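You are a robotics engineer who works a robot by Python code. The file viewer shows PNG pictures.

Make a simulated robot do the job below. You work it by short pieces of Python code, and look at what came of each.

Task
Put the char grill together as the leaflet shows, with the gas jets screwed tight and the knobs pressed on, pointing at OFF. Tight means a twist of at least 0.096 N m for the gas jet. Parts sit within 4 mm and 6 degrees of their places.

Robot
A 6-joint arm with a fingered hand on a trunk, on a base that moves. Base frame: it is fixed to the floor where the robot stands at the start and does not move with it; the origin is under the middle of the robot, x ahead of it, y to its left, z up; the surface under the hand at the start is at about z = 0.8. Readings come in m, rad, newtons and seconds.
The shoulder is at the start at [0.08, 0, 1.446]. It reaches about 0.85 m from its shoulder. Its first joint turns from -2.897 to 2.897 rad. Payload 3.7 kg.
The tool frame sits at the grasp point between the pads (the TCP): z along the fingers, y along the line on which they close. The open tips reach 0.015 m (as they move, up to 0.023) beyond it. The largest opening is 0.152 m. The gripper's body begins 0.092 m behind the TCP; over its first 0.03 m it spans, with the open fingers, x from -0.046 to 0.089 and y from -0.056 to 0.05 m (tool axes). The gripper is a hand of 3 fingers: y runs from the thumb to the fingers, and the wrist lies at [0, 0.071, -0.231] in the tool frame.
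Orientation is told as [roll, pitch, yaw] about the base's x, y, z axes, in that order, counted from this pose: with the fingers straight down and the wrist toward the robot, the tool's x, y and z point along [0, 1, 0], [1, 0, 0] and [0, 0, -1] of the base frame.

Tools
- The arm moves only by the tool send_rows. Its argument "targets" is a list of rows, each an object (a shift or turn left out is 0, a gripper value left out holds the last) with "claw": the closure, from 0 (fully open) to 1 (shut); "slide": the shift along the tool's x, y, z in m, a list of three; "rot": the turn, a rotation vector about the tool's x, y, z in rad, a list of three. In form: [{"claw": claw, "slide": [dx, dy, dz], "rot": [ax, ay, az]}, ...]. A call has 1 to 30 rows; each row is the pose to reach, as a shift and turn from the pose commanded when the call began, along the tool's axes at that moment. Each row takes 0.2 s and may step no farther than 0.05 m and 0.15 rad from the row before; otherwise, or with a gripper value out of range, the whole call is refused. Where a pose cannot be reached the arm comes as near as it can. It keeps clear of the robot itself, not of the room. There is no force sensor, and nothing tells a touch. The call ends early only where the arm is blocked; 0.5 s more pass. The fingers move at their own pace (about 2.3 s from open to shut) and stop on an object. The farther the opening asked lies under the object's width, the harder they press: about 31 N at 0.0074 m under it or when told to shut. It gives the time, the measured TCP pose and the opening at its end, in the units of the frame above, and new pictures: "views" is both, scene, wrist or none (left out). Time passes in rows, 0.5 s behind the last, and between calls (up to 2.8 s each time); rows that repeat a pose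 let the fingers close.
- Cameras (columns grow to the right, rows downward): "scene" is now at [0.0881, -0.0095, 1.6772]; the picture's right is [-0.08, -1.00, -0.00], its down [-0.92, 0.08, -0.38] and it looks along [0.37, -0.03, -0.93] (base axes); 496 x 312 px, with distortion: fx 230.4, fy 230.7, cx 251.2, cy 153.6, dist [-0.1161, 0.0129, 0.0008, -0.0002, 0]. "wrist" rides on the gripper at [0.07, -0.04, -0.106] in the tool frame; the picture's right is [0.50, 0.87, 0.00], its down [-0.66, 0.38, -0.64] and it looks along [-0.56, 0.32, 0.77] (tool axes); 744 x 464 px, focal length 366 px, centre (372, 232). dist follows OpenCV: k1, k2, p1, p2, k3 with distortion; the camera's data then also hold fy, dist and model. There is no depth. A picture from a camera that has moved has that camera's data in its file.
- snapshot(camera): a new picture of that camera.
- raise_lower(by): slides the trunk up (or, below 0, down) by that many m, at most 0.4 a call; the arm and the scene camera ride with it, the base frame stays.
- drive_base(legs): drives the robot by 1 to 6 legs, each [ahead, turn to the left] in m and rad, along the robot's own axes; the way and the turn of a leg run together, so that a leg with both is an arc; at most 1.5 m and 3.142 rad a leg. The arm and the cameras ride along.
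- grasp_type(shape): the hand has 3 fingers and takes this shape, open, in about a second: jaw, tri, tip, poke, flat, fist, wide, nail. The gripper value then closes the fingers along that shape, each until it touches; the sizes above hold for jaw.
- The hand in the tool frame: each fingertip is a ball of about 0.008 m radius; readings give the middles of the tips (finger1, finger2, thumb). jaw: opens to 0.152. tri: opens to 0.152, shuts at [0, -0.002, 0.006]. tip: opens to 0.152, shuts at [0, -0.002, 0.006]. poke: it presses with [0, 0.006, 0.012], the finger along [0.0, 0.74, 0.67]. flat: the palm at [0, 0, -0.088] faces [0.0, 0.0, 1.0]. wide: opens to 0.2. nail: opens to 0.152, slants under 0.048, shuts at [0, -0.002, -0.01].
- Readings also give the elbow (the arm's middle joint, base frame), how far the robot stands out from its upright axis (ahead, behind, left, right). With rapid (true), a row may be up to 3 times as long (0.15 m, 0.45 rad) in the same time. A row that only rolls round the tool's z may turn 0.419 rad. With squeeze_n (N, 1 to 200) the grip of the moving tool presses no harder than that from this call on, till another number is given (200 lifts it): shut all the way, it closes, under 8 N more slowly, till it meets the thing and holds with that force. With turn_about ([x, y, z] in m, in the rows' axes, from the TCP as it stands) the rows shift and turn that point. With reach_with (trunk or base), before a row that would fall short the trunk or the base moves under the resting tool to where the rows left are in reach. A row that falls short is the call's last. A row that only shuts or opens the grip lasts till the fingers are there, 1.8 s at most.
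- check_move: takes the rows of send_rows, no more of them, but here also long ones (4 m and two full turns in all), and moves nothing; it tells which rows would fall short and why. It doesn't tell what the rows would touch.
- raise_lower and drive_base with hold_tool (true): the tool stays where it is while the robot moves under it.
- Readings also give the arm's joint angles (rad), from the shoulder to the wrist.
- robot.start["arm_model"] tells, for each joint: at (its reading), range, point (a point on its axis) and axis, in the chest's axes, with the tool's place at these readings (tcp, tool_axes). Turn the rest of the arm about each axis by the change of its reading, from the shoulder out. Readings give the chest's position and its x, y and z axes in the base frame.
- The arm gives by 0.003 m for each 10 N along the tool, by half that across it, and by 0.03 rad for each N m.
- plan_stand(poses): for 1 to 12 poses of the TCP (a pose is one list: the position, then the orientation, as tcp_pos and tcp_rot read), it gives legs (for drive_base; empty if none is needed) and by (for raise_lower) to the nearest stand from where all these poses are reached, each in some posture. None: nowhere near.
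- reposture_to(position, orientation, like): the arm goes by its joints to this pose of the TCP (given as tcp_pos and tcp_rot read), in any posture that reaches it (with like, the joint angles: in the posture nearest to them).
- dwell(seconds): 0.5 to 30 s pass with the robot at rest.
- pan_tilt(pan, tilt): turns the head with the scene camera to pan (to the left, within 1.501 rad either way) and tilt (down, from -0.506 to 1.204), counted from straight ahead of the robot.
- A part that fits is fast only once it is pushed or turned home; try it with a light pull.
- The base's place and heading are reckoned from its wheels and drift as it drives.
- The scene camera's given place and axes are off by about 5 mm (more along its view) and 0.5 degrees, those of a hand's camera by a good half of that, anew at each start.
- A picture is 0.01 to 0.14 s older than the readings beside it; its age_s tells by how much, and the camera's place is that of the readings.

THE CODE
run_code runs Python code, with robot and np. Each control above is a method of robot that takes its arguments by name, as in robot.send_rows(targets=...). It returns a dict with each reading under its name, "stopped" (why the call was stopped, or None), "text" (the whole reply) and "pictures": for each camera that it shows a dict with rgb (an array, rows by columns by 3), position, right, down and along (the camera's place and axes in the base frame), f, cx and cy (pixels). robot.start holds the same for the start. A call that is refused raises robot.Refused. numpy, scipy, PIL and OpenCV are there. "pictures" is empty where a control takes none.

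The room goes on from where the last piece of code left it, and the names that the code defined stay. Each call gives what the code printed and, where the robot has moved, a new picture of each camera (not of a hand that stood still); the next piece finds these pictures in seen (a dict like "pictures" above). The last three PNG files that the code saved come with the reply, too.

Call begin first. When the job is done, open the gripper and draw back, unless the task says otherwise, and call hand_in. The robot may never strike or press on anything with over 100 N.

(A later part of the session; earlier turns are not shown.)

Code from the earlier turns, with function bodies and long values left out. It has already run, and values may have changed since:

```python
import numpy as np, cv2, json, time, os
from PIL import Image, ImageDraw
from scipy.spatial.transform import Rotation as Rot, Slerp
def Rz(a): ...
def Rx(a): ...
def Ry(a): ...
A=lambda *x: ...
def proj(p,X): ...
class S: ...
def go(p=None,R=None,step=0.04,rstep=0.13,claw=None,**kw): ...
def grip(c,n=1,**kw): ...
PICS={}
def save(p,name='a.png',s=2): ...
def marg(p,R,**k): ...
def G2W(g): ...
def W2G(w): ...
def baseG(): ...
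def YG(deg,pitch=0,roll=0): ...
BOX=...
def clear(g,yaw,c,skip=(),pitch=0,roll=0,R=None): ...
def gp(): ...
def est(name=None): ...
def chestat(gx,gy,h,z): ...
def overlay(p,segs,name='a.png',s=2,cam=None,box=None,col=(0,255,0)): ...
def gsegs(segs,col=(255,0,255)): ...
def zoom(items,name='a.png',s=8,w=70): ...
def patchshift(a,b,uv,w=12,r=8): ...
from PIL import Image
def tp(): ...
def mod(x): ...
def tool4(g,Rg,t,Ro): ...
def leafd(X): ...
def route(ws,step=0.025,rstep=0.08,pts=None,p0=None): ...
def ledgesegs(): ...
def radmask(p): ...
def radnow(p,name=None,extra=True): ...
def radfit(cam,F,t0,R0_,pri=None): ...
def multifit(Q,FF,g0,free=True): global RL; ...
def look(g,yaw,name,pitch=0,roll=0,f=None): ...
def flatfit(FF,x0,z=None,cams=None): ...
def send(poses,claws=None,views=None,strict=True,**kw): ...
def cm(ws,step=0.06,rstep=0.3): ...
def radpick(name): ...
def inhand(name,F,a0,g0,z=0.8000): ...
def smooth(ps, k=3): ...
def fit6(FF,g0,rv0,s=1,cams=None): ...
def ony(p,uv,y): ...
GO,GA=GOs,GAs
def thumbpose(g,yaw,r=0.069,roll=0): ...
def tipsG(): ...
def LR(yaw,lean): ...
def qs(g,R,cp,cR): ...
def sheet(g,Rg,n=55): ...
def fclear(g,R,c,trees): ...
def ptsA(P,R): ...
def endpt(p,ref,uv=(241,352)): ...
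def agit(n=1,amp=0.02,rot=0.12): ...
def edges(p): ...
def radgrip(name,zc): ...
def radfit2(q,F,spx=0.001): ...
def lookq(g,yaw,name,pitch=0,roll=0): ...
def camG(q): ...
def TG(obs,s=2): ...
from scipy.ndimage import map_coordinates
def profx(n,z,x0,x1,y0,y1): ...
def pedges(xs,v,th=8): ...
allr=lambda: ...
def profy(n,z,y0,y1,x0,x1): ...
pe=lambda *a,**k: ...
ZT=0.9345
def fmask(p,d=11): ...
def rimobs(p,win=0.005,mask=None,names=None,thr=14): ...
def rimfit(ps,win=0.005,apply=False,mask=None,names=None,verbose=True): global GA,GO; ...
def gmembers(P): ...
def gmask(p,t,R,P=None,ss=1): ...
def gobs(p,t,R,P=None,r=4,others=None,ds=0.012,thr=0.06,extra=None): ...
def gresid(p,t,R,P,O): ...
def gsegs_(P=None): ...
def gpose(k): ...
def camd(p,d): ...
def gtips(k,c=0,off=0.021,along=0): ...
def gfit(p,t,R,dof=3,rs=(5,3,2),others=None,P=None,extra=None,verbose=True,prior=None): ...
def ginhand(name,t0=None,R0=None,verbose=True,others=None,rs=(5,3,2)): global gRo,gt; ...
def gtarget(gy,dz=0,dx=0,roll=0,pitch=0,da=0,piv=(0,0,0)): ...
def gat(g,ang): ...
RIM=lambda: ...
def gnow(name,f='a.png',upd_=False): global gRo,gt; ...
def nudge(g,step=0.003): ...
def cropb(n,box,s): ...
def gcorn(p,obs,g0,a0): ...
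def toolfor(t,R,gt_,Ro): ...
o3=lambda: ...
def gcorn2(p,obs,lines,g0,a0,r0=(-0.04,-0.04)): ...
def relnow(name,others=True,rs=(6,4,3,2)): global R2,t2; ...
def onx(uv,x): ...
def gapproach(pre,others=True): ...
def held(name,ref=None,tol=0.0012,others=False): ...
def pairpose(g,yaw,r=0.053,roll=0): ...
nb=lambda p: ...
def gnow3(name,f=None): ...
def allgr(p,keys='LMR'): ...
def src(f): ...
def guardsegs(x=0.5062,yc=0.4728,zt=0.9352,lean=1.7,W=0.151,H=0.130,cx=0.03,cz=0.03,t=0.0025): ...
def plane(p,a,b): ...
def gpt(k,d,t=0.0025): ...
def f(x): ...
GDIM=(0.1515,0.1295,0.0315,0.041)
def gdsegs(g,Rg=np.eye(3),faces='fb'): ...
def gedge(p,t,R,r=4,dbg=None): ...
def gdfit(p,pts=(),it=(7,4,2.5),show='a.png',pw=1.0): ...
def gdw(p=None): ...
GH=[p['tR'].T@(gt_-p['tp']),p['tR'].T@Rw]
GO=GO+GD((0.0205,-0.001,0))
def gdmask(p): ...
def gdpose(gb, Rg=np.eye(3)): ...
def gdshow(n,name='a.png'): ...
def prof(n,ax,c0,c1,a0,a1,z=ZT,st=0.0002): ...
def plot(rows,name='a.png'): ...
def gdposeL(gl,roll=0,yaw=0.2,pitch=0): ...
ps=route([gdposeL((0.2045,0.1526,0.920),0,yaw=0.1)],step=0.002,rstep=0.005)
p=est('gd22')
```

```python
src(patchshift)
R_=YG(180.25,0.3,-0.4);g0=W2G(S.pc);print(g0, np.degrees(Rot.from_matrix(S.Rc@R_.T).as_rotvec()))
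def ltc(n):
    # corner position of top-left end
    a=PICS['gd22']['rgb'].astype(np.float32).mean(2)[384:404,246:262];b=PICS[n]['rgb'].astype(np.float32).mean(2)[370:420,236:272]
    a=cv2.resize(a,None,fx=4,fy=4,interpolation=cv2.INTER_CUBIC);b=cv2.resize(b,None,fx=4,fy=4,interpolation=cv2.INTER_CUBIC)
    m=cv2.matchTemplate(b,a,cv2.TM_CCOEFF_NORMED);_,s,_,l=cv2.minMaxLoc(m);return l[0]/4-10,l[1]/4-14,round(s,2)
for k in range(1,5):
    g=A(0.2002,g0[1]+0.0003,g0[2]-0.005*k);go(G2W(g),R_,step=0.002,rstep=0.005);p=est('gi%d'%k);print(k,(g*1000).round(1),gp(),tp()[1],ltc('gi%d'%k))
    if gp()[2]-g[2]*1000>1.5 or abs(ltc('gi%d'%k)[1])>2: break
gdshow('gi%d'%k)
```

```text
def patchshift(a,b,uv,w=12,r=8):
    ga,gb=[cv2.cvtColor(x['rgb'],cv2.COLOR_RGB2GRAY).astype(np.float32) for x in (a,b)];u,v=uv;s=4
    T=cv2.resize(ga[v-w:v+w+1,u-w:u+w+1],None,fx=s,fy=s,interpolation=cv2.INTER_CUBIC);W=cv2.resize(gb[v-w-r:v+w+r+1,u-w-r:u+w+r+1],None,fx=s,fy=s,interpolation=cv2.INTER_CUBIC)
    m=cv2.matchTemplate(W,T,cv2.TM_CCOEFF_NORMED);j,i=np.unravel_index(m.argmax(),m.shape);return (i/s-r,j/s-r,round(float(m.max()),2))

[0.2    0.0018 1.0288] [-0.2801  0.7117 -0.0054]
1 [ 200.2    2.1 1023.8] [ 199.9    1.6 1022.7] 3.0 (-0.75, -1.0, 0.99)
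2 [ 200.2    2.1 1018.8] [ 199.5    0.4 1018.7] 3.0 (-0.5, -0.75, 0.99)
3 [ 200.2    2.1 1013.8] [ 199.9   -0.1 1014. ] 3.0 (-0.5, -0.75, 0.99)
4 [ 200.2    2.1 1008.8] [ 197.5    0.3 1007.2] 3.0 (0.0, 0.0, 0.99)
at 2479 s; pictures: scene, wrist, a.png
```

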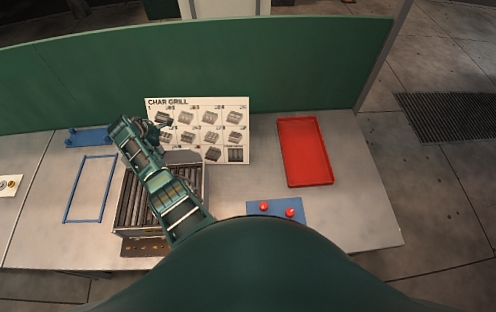

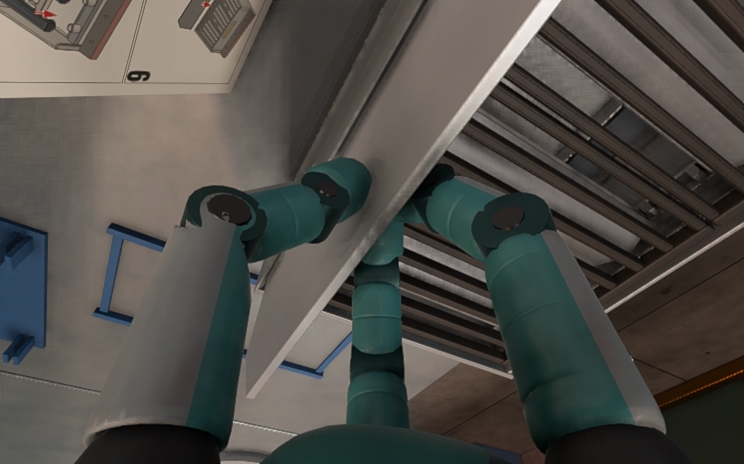

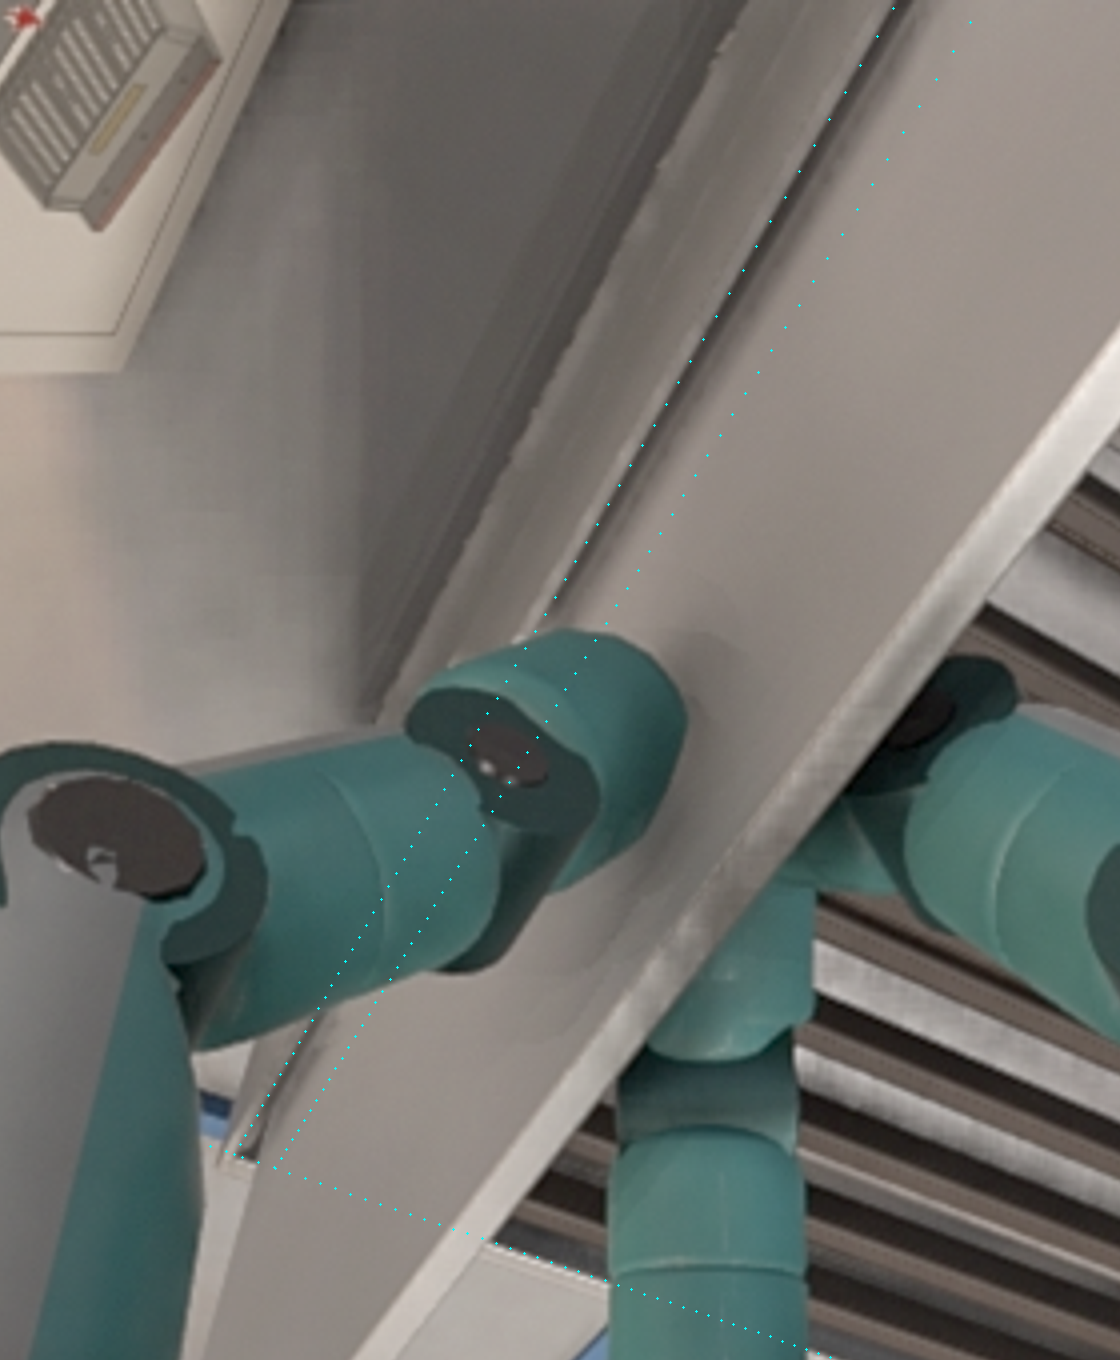

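```python
for k in range(5,13):
    g=A(0.2008,g0[1]+0.0005,g0[2]-0.020-0.003*(k-4));go(G2W(g),R_,step=0.0015,rstep=0.005);p=est('gi%d'%k);print(k,(g*1000).round(1),gp(),tp()[1],ltc('gi%d'%k))
    if gp()[2]-g[2]*1000>1.5 or abs(ltc('gi%d'%k)[1])>2: break
gdshow('gi%d'%k)
```

```text
5 [ 200.8    2.3 1005.8] [ 201.2    1.5 1005.5] 3.0 (-0.75, -0.5, 0.99)
6 [ 200.8    2.3 1002.8] [ 200.6    0.4 1004. ] 3.0 (-1.0, -1.5, 0.99)
7 [200.8   2.3 999.8] [ 200.4    0.2 1003.8] 2.7 (-0.75, -1.25, 0.99)
at 2481 s; pictures: scene, wrist, a.png
```

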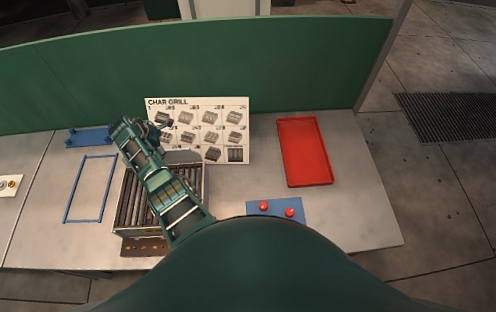

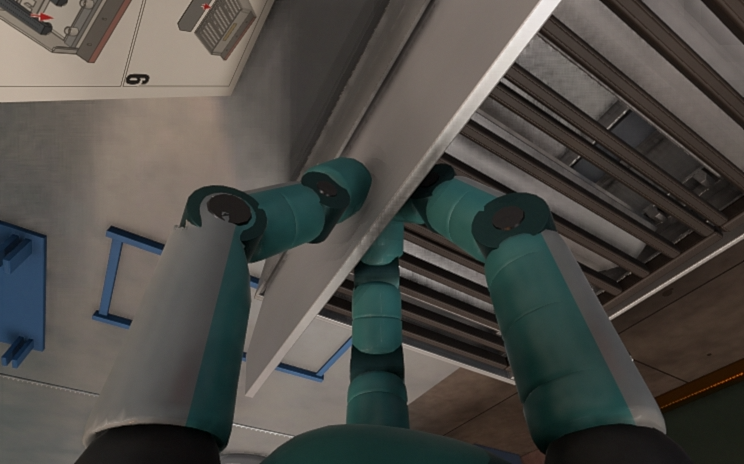

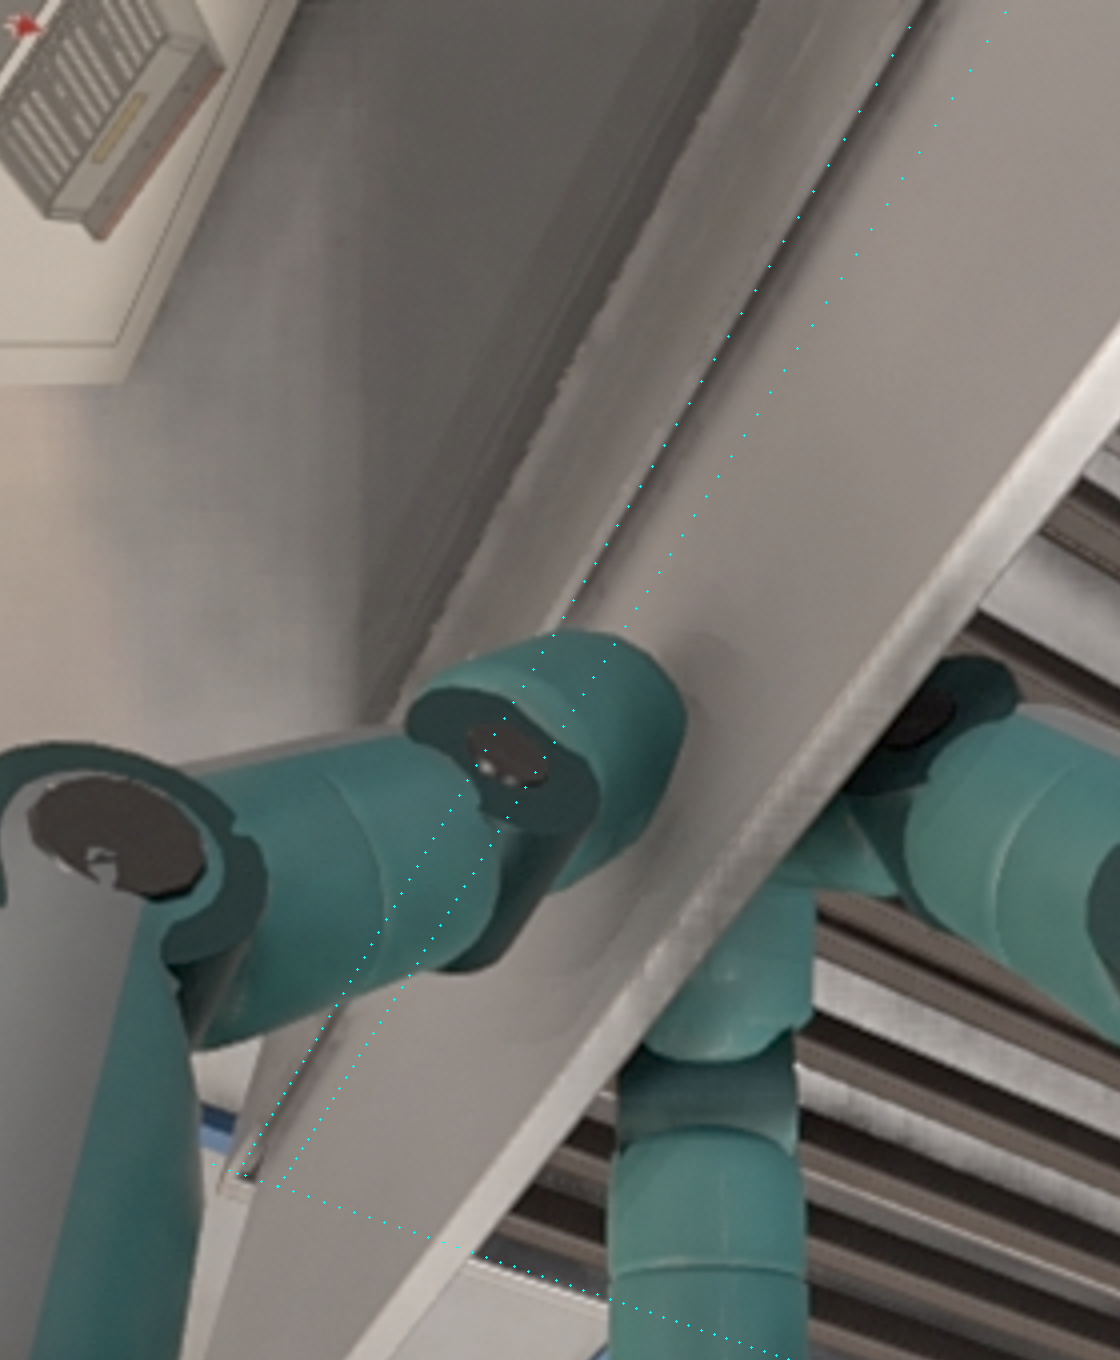

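```python
g=A(0.2008,g0[1]+0.0005,1.0035);go(G2W(g),R_,step=0.002,rstep=0.005)
grip(0.88,2);grip(0.8,1);print(tp(),gp());p=est('gr0')
go(G2W(g+A(0,0,0.05)),R_,step=0.01,rstep=0.02)
go(G2W(A(0.15,-0.03,1.085)),YG(175,-3),step=0.02,rstep=0.05);p=est('gr1');overlay(p,gsegs(gdsegs((0.2045,0,1.025))),'a.png',2)
```

```text
([[19.4, 11.6, 6.0], [-20.1, 11.7, 6.1], [-0.4, -23.3, 6.8]], 29.7) [ 200.3    0.5 1003.6]
at 2487 s; pictures: scene, wrist, a.png
```

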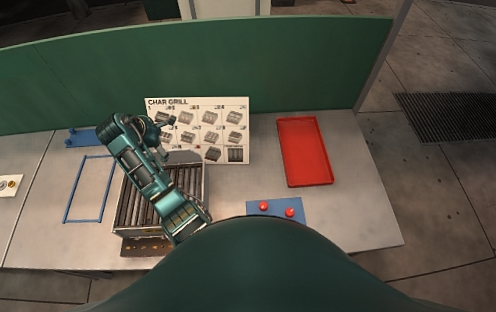

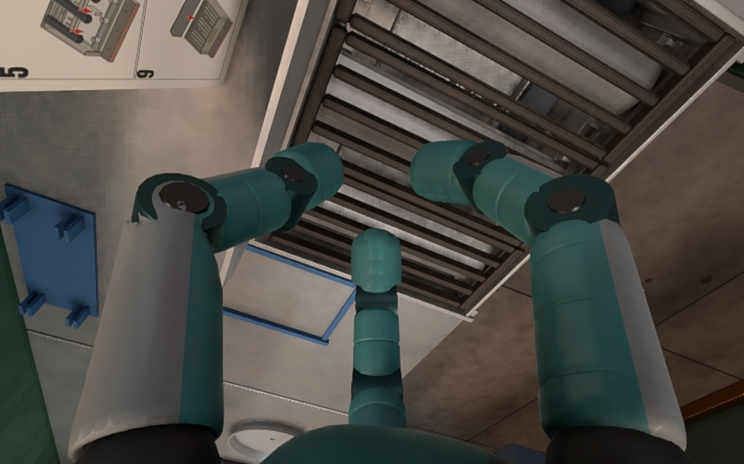

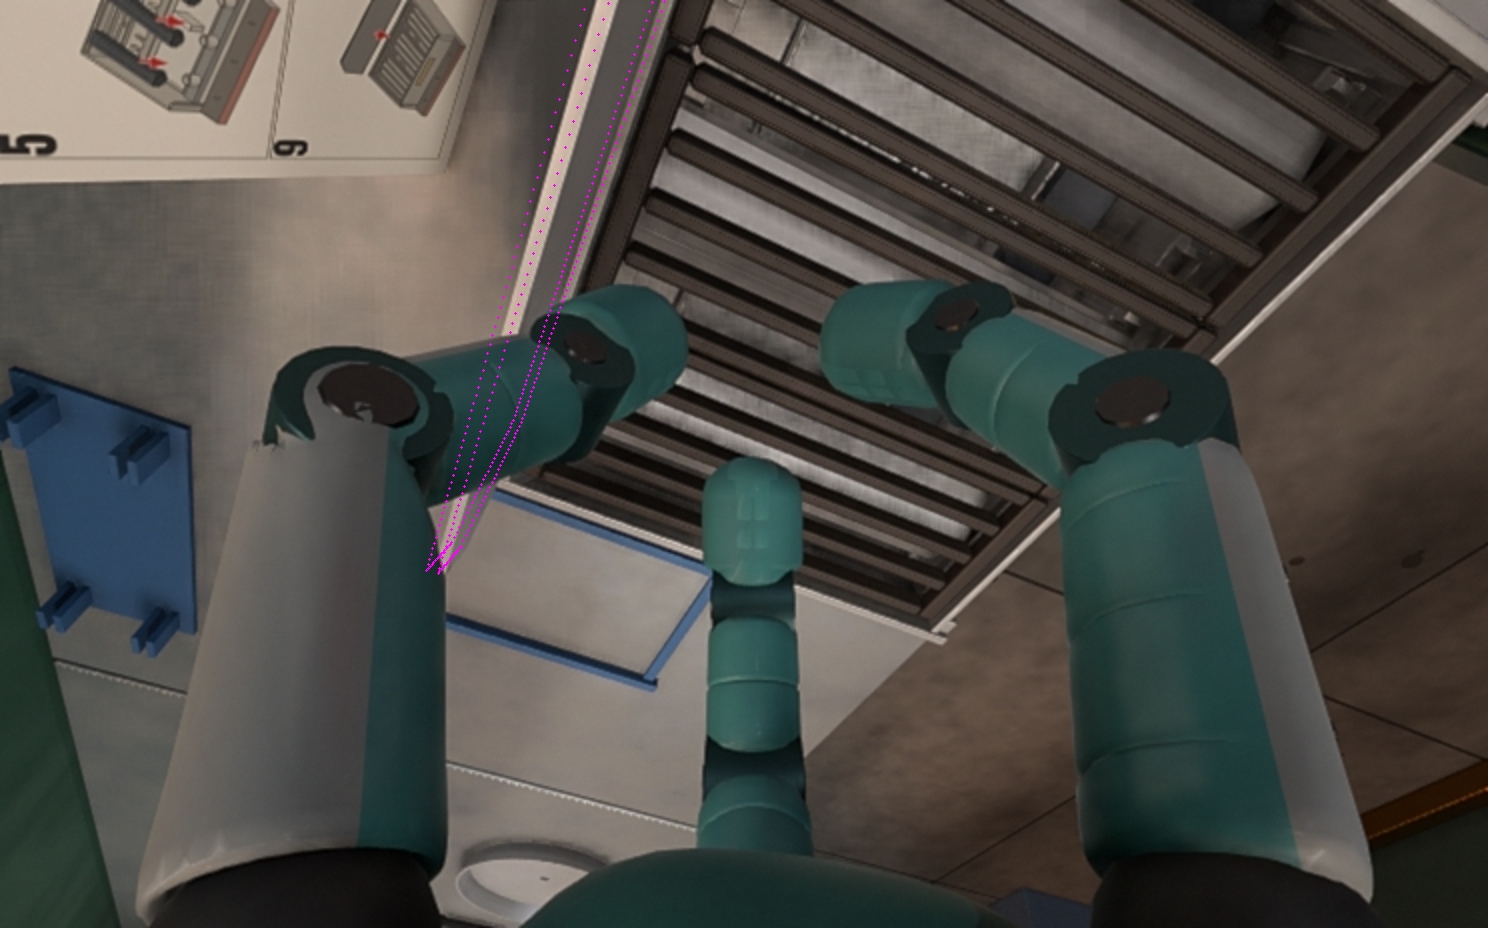

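```python
BOX['guard']=([0.199,-0.153,0.9],[0.209,0.153,1.026])
print(baseG())
def yawrange(g,pt=0,cp=None,cR=None,th=0.08):
    kw={} if cp is None else dict(cp=cp,cR=cR)
    ok=[y for y in range(-180,180,5) if marg(G2W(g),YG(y,pt),**kw)>th]
    out=[];
    for y in ok:
        if out and y-out[-1][1]==5: out[-1][1]=y
        else: out.append([y,y])
    return out
for n,g in dict(k1=(0.047,-0.3795,0.828),k2=(-0.0595,-0.356,0.828),k3=(0.0115,-0.478,0.828),sR=(-0.0896,-0.101,0.875),sM=(-0.0896,0,0.875),sL=(-0.0896,0.101,0.875)).items():
    print(n,yawrange(g),yawrange(A(g)+A(0,0,0.05)))
```

```text
[-0.3692 -0.3038 -0.074 ]
k1 [[-180, -50], [25, 160], [175, 175]] [[-180, -85], [60, 155]]
k2 [[-180, -75], [50, 160], [175, 175]] [[-180, -95], [70, 160]]
k3 [[-180, -65], [5, 140], [160, 175]] [[-180, -100], [40, 140], [160, 175]]
sR [[-180, -145], [-125, -30], [125, 175]] [[-180, -145], [-120, -45], [140, 175]]
sM [[-180, -135], [-110, -10], [120, 175]] [[-180, -135], [-110, -25], [140, 175]]
sL [[-180, -125], [-105, 0], [130, 175]] [[-180, -130], [-105, 10], [50, 55], [75, 75], [120, 175]]
at 2487 s; pictures: none, as the robot has not moved
```

```python
ws=[(G2W((0.08,-0.25,1.07)),YG(150,-3)),(G2W((0.02,-0.38,0.97)),YG(130,0)),(G2W((0.01,-0.41,0.90)),YG(120,0))]
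print(cm(ws)[:200]);ps=route(ws,step=0.04,rstep=0.12)
if ps:
    send(ps,claws=list(np.linspace(0.8,0.2,len(ps))));grip(0.2);p=est('kn0');save(p,'a.png',2);print(gp(),S.q)
```

```text
every row is in reach
fingertips at the last pose, as now bent (base frame): [[0.462, -0.515, 0.893], [0.49, -0.487, 0.893], [0.501, -0.526, 0.893]]
ok True n 13 marg 0.24 env (0.053, 'mat') leaf None
[  10.6 -410.2  898.6] [ 0.077 -0.094  0.     1.833 -0.548 -1.302 -2.213]
at 2491 s; pictures: scene, wrist, a.png
```

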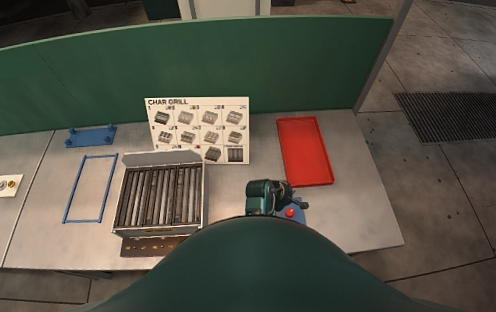

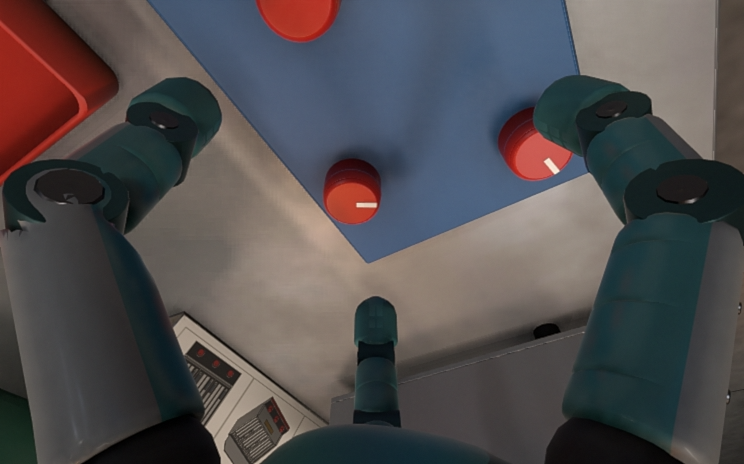

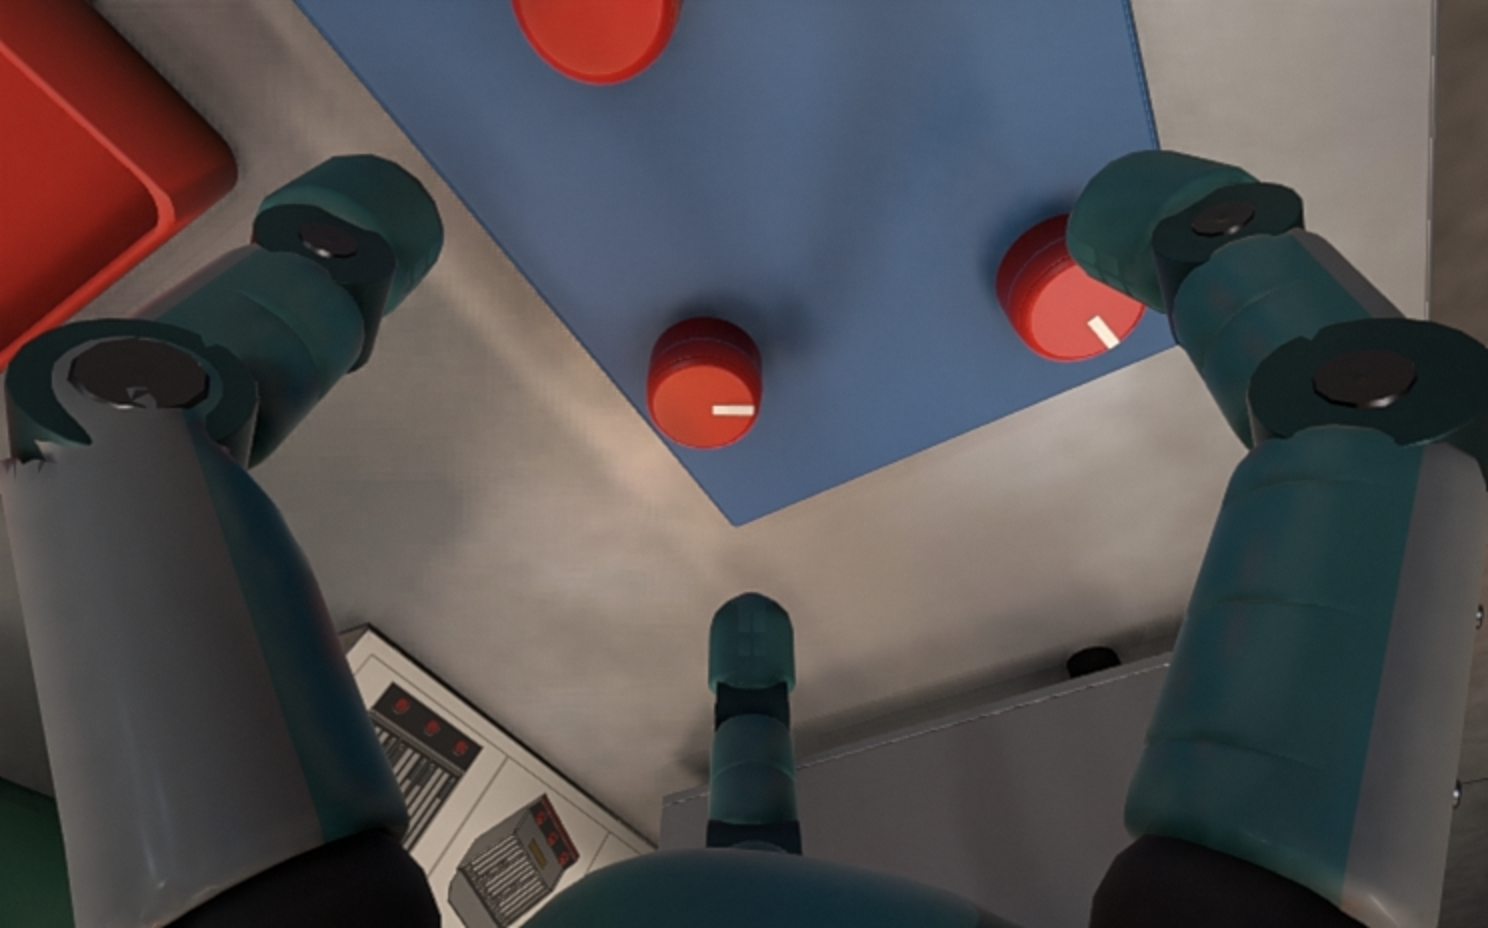

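```python
ws=[(G2W((-0.05,-0.28,0.96)),YG(140,0)),(G2W((-0.125,-0.12,0.945)),YG(155,0))]
print(cm(ws)[:300],clear((-0.125,-0.12,0.945),155,0.5));ps=route(ws,step=0.04,rstep=0.12)
```

```text
every row is in reach
fingertips at the last pose, as now bent (base frame): [[0.237, -0.316, 0.938], [0.258, -0.198, 0.938], [0.348, -0.276, 0.937]] (np.float64(21.4), 'wallR')
ok True n 9 marg 0.17 env (-0.001, 'grill') leaf None
at 2491 s; pictures: scene, wrist
```

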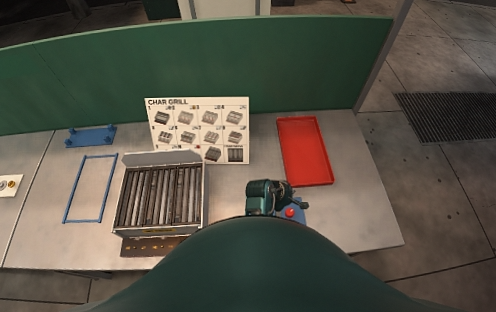

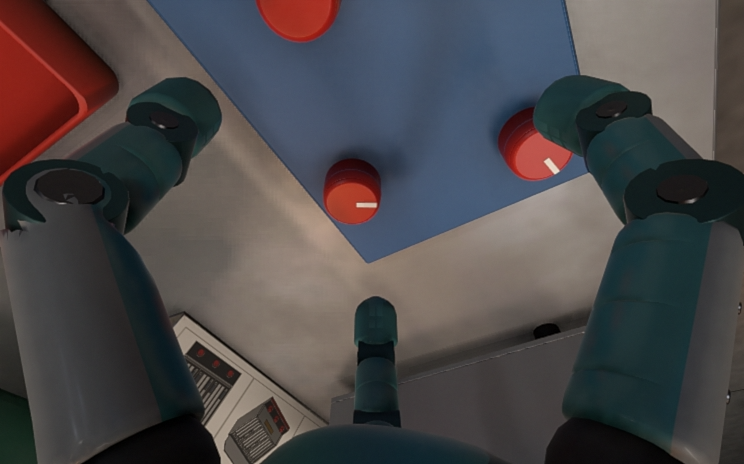

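```python
def fine(ps,c,skip=()):
    return min((clear(W2G(P),0,c,skip=skip,R=R) for P,R in ps),key=lambda x:x[0])
ws=[(G2W((-0.03,-0.33,0.96)),YG(135,0)),(G2W((-0.09,-0.22,0.965)),YG(148,0)),(G2W((-0.118,-0.10,0.94)),YG(155,0))]
ps=route(ws,step=0.04,rstep=0.12);f_=fine(ps,0.55);print(f_,cm(ws)[:100])
if ps and f_[0]>8:
    grip(0.55);send(ps);p=est('st0');save(p,'a.png',2);print(gp(),S.q)
```

```text
ok True n 11 marg 0.18 env (-0.009, 'grill') leaf None
(np.float64(11.5), 'wallR') every row is in reach
fingertips at the last pose, as now bent (base frame): [[0.238, -0.295, 0.933]
[-116.8 -101.8  940.9] [-1.223 -0.093  0.     1.991 -0.728 -1.836 -1.777]
at 2495 s; pictures: scene, wrist, a.png
```

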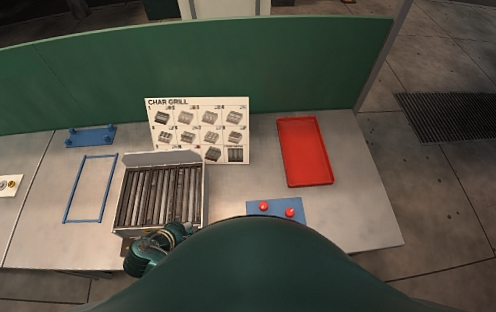

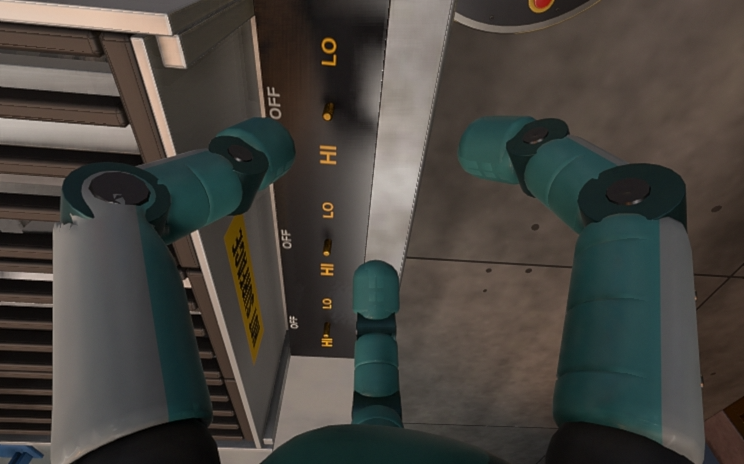

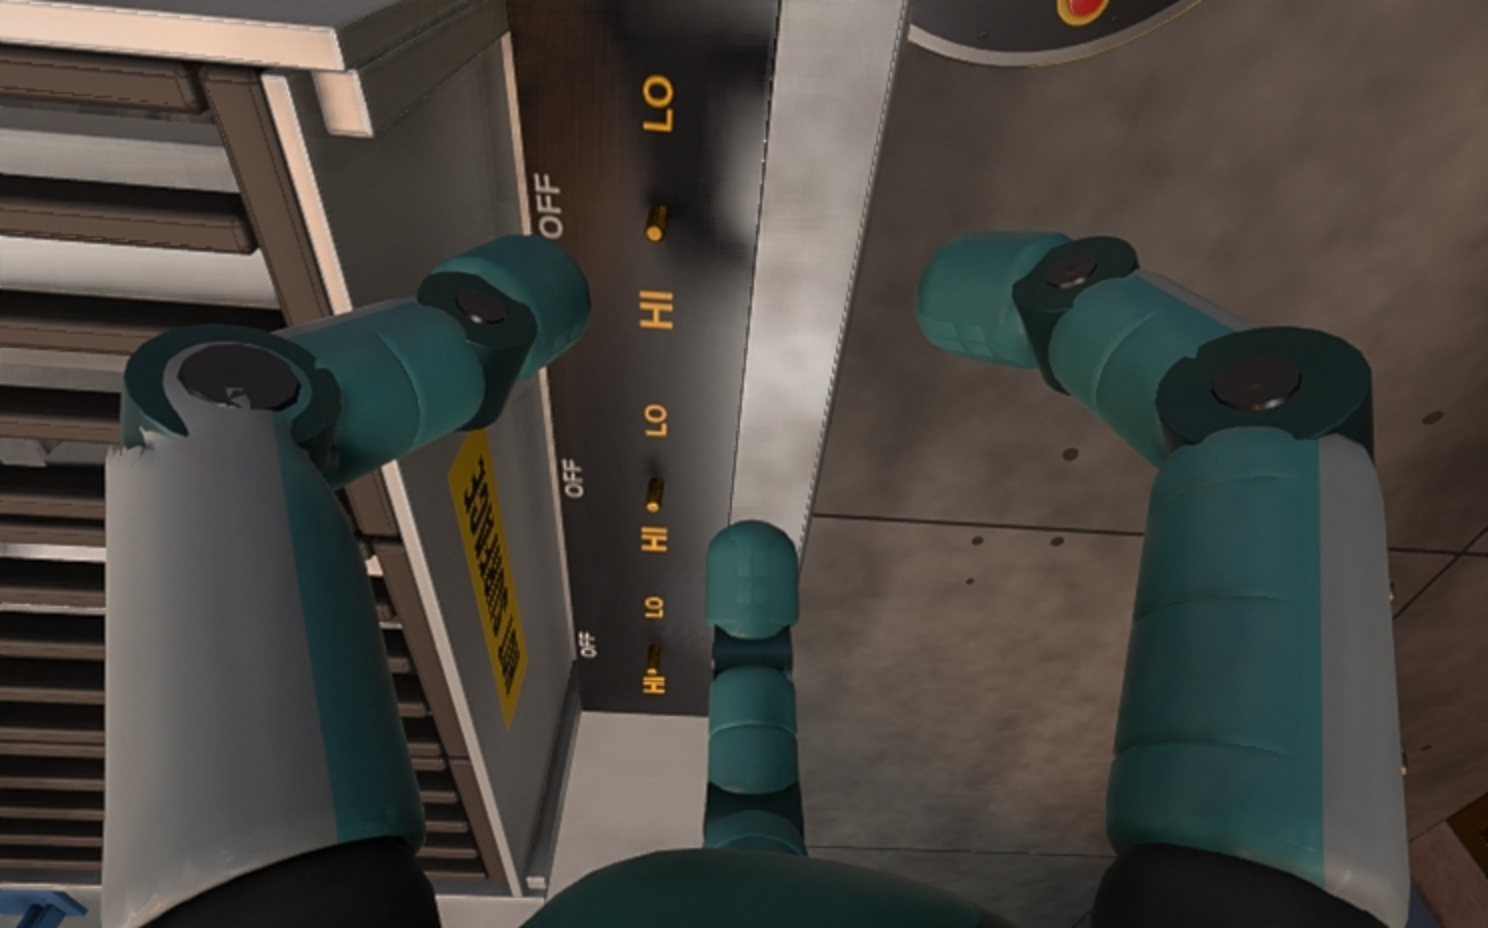

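```python
zoom([('st0',(328,112)),('st0',(327,247))],'a.png',s=14,w=50)
for st_,gy in (('R',-0.101),('M',0),('L',0.101)):
    print(st_,[(y,pt,round(float(clear((-0.0896,gy,0.868),y,0.76,pitch=pt,skip=('fascia','stemL'))[0]),1)) for pt in (0,-6) for y in (110,115,120,125,130)])
res=[]
for gx in (-0.36,-0.40,-0.44):
  for gy in (-0.25,-0.2,-0.15,-0.1,-0.05):
    for h in (0,-0.4):
        if min(np.hypot(-0.0896-gx,y-gy) for y in (-0.101,0,0.101))<0.305: continue
        cp,cR=chestat(gx,gy,h,1.47)
        m=[min(marg(G2W((-0.0896,y,z)),YG(yw,-6),cp=cp,cR=cR) for z in (0.868,0.925)) for y,yw in ((-0.101,115),(0,120),(0.101,125))]
        k=[min(marg(G2W((x,y,z)),YG(100),cp=cp,cR=cR) for z in (0.828,0.9)) for x,y in ((0.047,-0.3795),(-0.0595,-0.356),(0.0115,-0.478))]
        res.append((round(float(min(m+k)),2),gx,gy,h,np.round(m,2).tolist(),np.round(k,2).tolist()))
for r in sorted(res,reverse=True)[:10]: print(r)
```

```text
R [(110, 0, 1.8), (115, 0, 4.4), (120, 0, 0.3), (125, 0, -3.6), (130, 0, -7.1), (110, -6, 6.4), (115, -6, 9.0), (120, -6, 4.9), (125, -6, 1.1), (130, -6, -2.5)]
M [(110, 0, 1.8), (115, 0, 5.4), (120, 0, 9.3), (125, 0, 5.4), (130, 0, 1.8), (110, -6, 6.4), (115, -6, 10.1), (120, -6, 13.9), (125, -6, 10.1), (130, -6, 6.4)]
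L [(110, 0, -7.1), (115, 0, -3.6), (120, 0, 0.3), (125, 0, 4.4), (130, 0, 1.8), (110, -6, -2.5), (115, -6, 1.1), (120, -6, 4.9), (125, -6, 9.0), (130, -6, 6.4)]
(0.14, -0.44, -0.15, -0.4, [0.25, 0.14, 0.14], [0.7, 0.66, 0.59])
(0.13, -0.44, -0.15, 0, [0.32, 0.17, 0.13], [0.63, 0.71, 0.33])
(0.11, -0.44, -0.2, 0, [0.21, 0.11, 0.13], [0.71, 0.62, 0.73])
(0.1, -0.44, -0.2, -0.4, [0.16, 0.1, 0.16], [0.66, 0.56, 0.8])
(0.09, -0.44, -0.25, 0, [0.12, 0.09, 0.17], [0.62, 0.52, 0.77])
(0.07, -0.4, -0.1, -0.4, [0.34, 0.14, 0.07], [0.8, 0.75, 0.62])
(0.06, -0.4, -0.15, -0.4, [0.2, 0.07, 0.06], [0.71, 0.67, 0.75])
(0.05, -0.4, -0.15, 0, [0.27, 0.1, 0.05], [0.77, 0.73, 0.7])
(0.04, -0.4, -0.2, 0, [0.14, 0.04, 0.05], [0.67, 0.64, 0.77])
(0.02, -0.4, -0.2, -0.4, [0.09, 0.02, 0.08], [0.62, 0.57, 0.78])
at 2495 s; pictures: a.png
```

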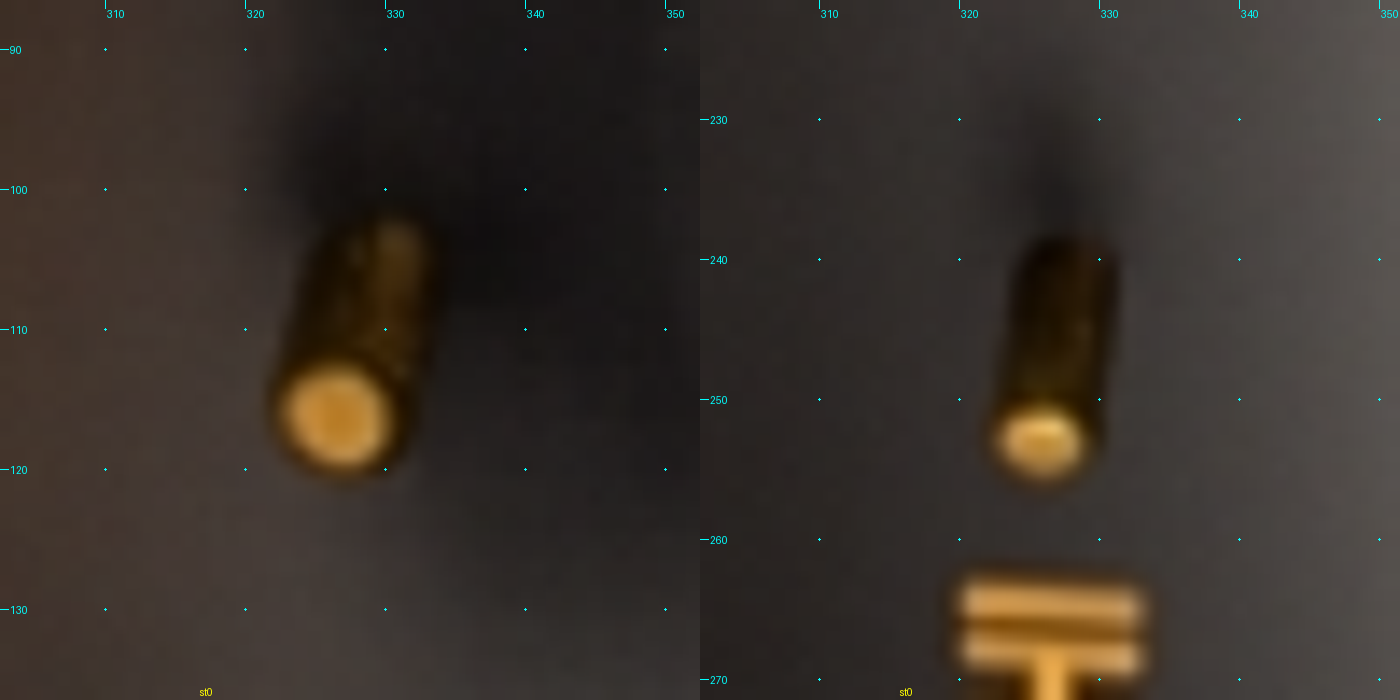

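```python
res=[]
for gx in (-0.46,-0.49,-0.52,-0.55):
  for gy in (-0.295,-0.25,-0.2,-0.15,-0.1):
    for h in (-0.074,-0.5):
        cp,cR=chestat(gx,gy,h,1.465)
        m=[min(marg(G2W((-0.0896,y,z)),YG(yw,-6),cp=cp,cR=cR) for z in (0.868,0.915)) for y,yw in ((-0.101,115),(0,120),(0.101,125))]
        k=[min(marg(G2W((x,y,z)),YG(120,-4),cp=cp,cR=cR) for z in (0.828,0.9)) for x,y in ((0.047,-0.3795),(-0.0595,-0.356),(0.0115,-0.478))]
        res.append((round(float(min(m+k)),2),gx,gy,h,np.round(m,2).tolist(),np.round(k,2).tolist()))
for r in sorted(res,reverse=True)[:10]: print(r)
print([r for r in res if r[2]==-0.295 and r[3]>-0.1])
```

```text
(0.25, -0.49, -0.15, -0.5, [0.33, 0.25, 0.27], [0.57, 0.67, 0.41])
(0.22, -0.49, -0.2, -0.074, [0.29, 0.22, 0.26], [0.71, 0.71, 0.54])
(0.22, -0.49, -0.2, -0.5, [0.25, 0.22, 0.32], [0.71, 0.81, 0.62])
(0.21, -0.46, -0.1, -0.5, [0.39, 0.25, 0.21], [0.63, 0.48, 0.25])
(0.19, -0.46, -0.15, -0.5, [0.28, 0.19, 0.2], [0.73, 0.63, 0.46])
(0.18, -0.46, -0.15, -0.074, [0.34, 0.21, 0.18], [0.64, 0.51, 0.38])
(0.16, -0.46, -0.2, -0.074, [0.24, 0.16, 0.19], [0.75, 0.67, 0.47])
(0.16, -0.46, -0.2, -0.5, [0.2, 0.16, 0.24], [0.83, 0.78, 0.56])
(0.14, -0.46, -0.25, -0.074, [0.16, 0.14, 0.24], [0.86, 0.76, 0.58])
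(-9.0, -0.46, -0.1, -0.074, [0.46, 0.29, 0.21], [0.55, 0.38, -9.0])
[(-9.0, -0.46, -0.295, -0.074, [0.12, 0.15, -9.0], [0.78, 0.69, 0.69]), (-9.0, -0.49, -0.295, -0.074, [0.18, 0.21, -9.0], [0.82, 0.69, 0.73]), (-9.0, -0.52, -0.295, -0.074, [0.23, 0.29, -9.0], [0.54, 0.71, 0.75]), (-9.0, -0.55, -0.295, -0.074, [0.3, -9.0, -9.0], [-9.0, 0.73, 0.33])]
at 2495 s; pictures: none, as the robot has not moved
```

```python
ws=[(G2W((-0.10,-0.20,0.975)),YG(150,0)),(G2W((-0.03,-0.33,0.96)),YG(145,0)),(G2W((0.047,-0.3795,0.90)),YG(150,0)),(G2W((0.047,-0.3795,0.862)),YG(156,0))]
ps=route(ws,step=0.04,rstep=0.12);f_=fine(ps,0.55);print(f_,cm(ws)[:100])
if ps and f_[0]>8:
    send(ps);p=est('kn1');save(p,'a.png',2);print(gp(),S.q);zoom([('kn1',(372,150))],'b.png',s=8,w=130)
```

```text
ok True n 11 marg 0.18 env (0.013, 'grill') leaf None
(np.float64(15.0), 'wallR') every row is in reach
fingertips at the last pose, as now bent (base frame): [[0.486, -0.503, 0.855]
[  45.2 -382.4  859.4] [ 0.089 -0.075  0.     1.663 -0.204 -0.918 -2.817]
at 2498 s; pictures: scene, wrist, a.png, b.png
```

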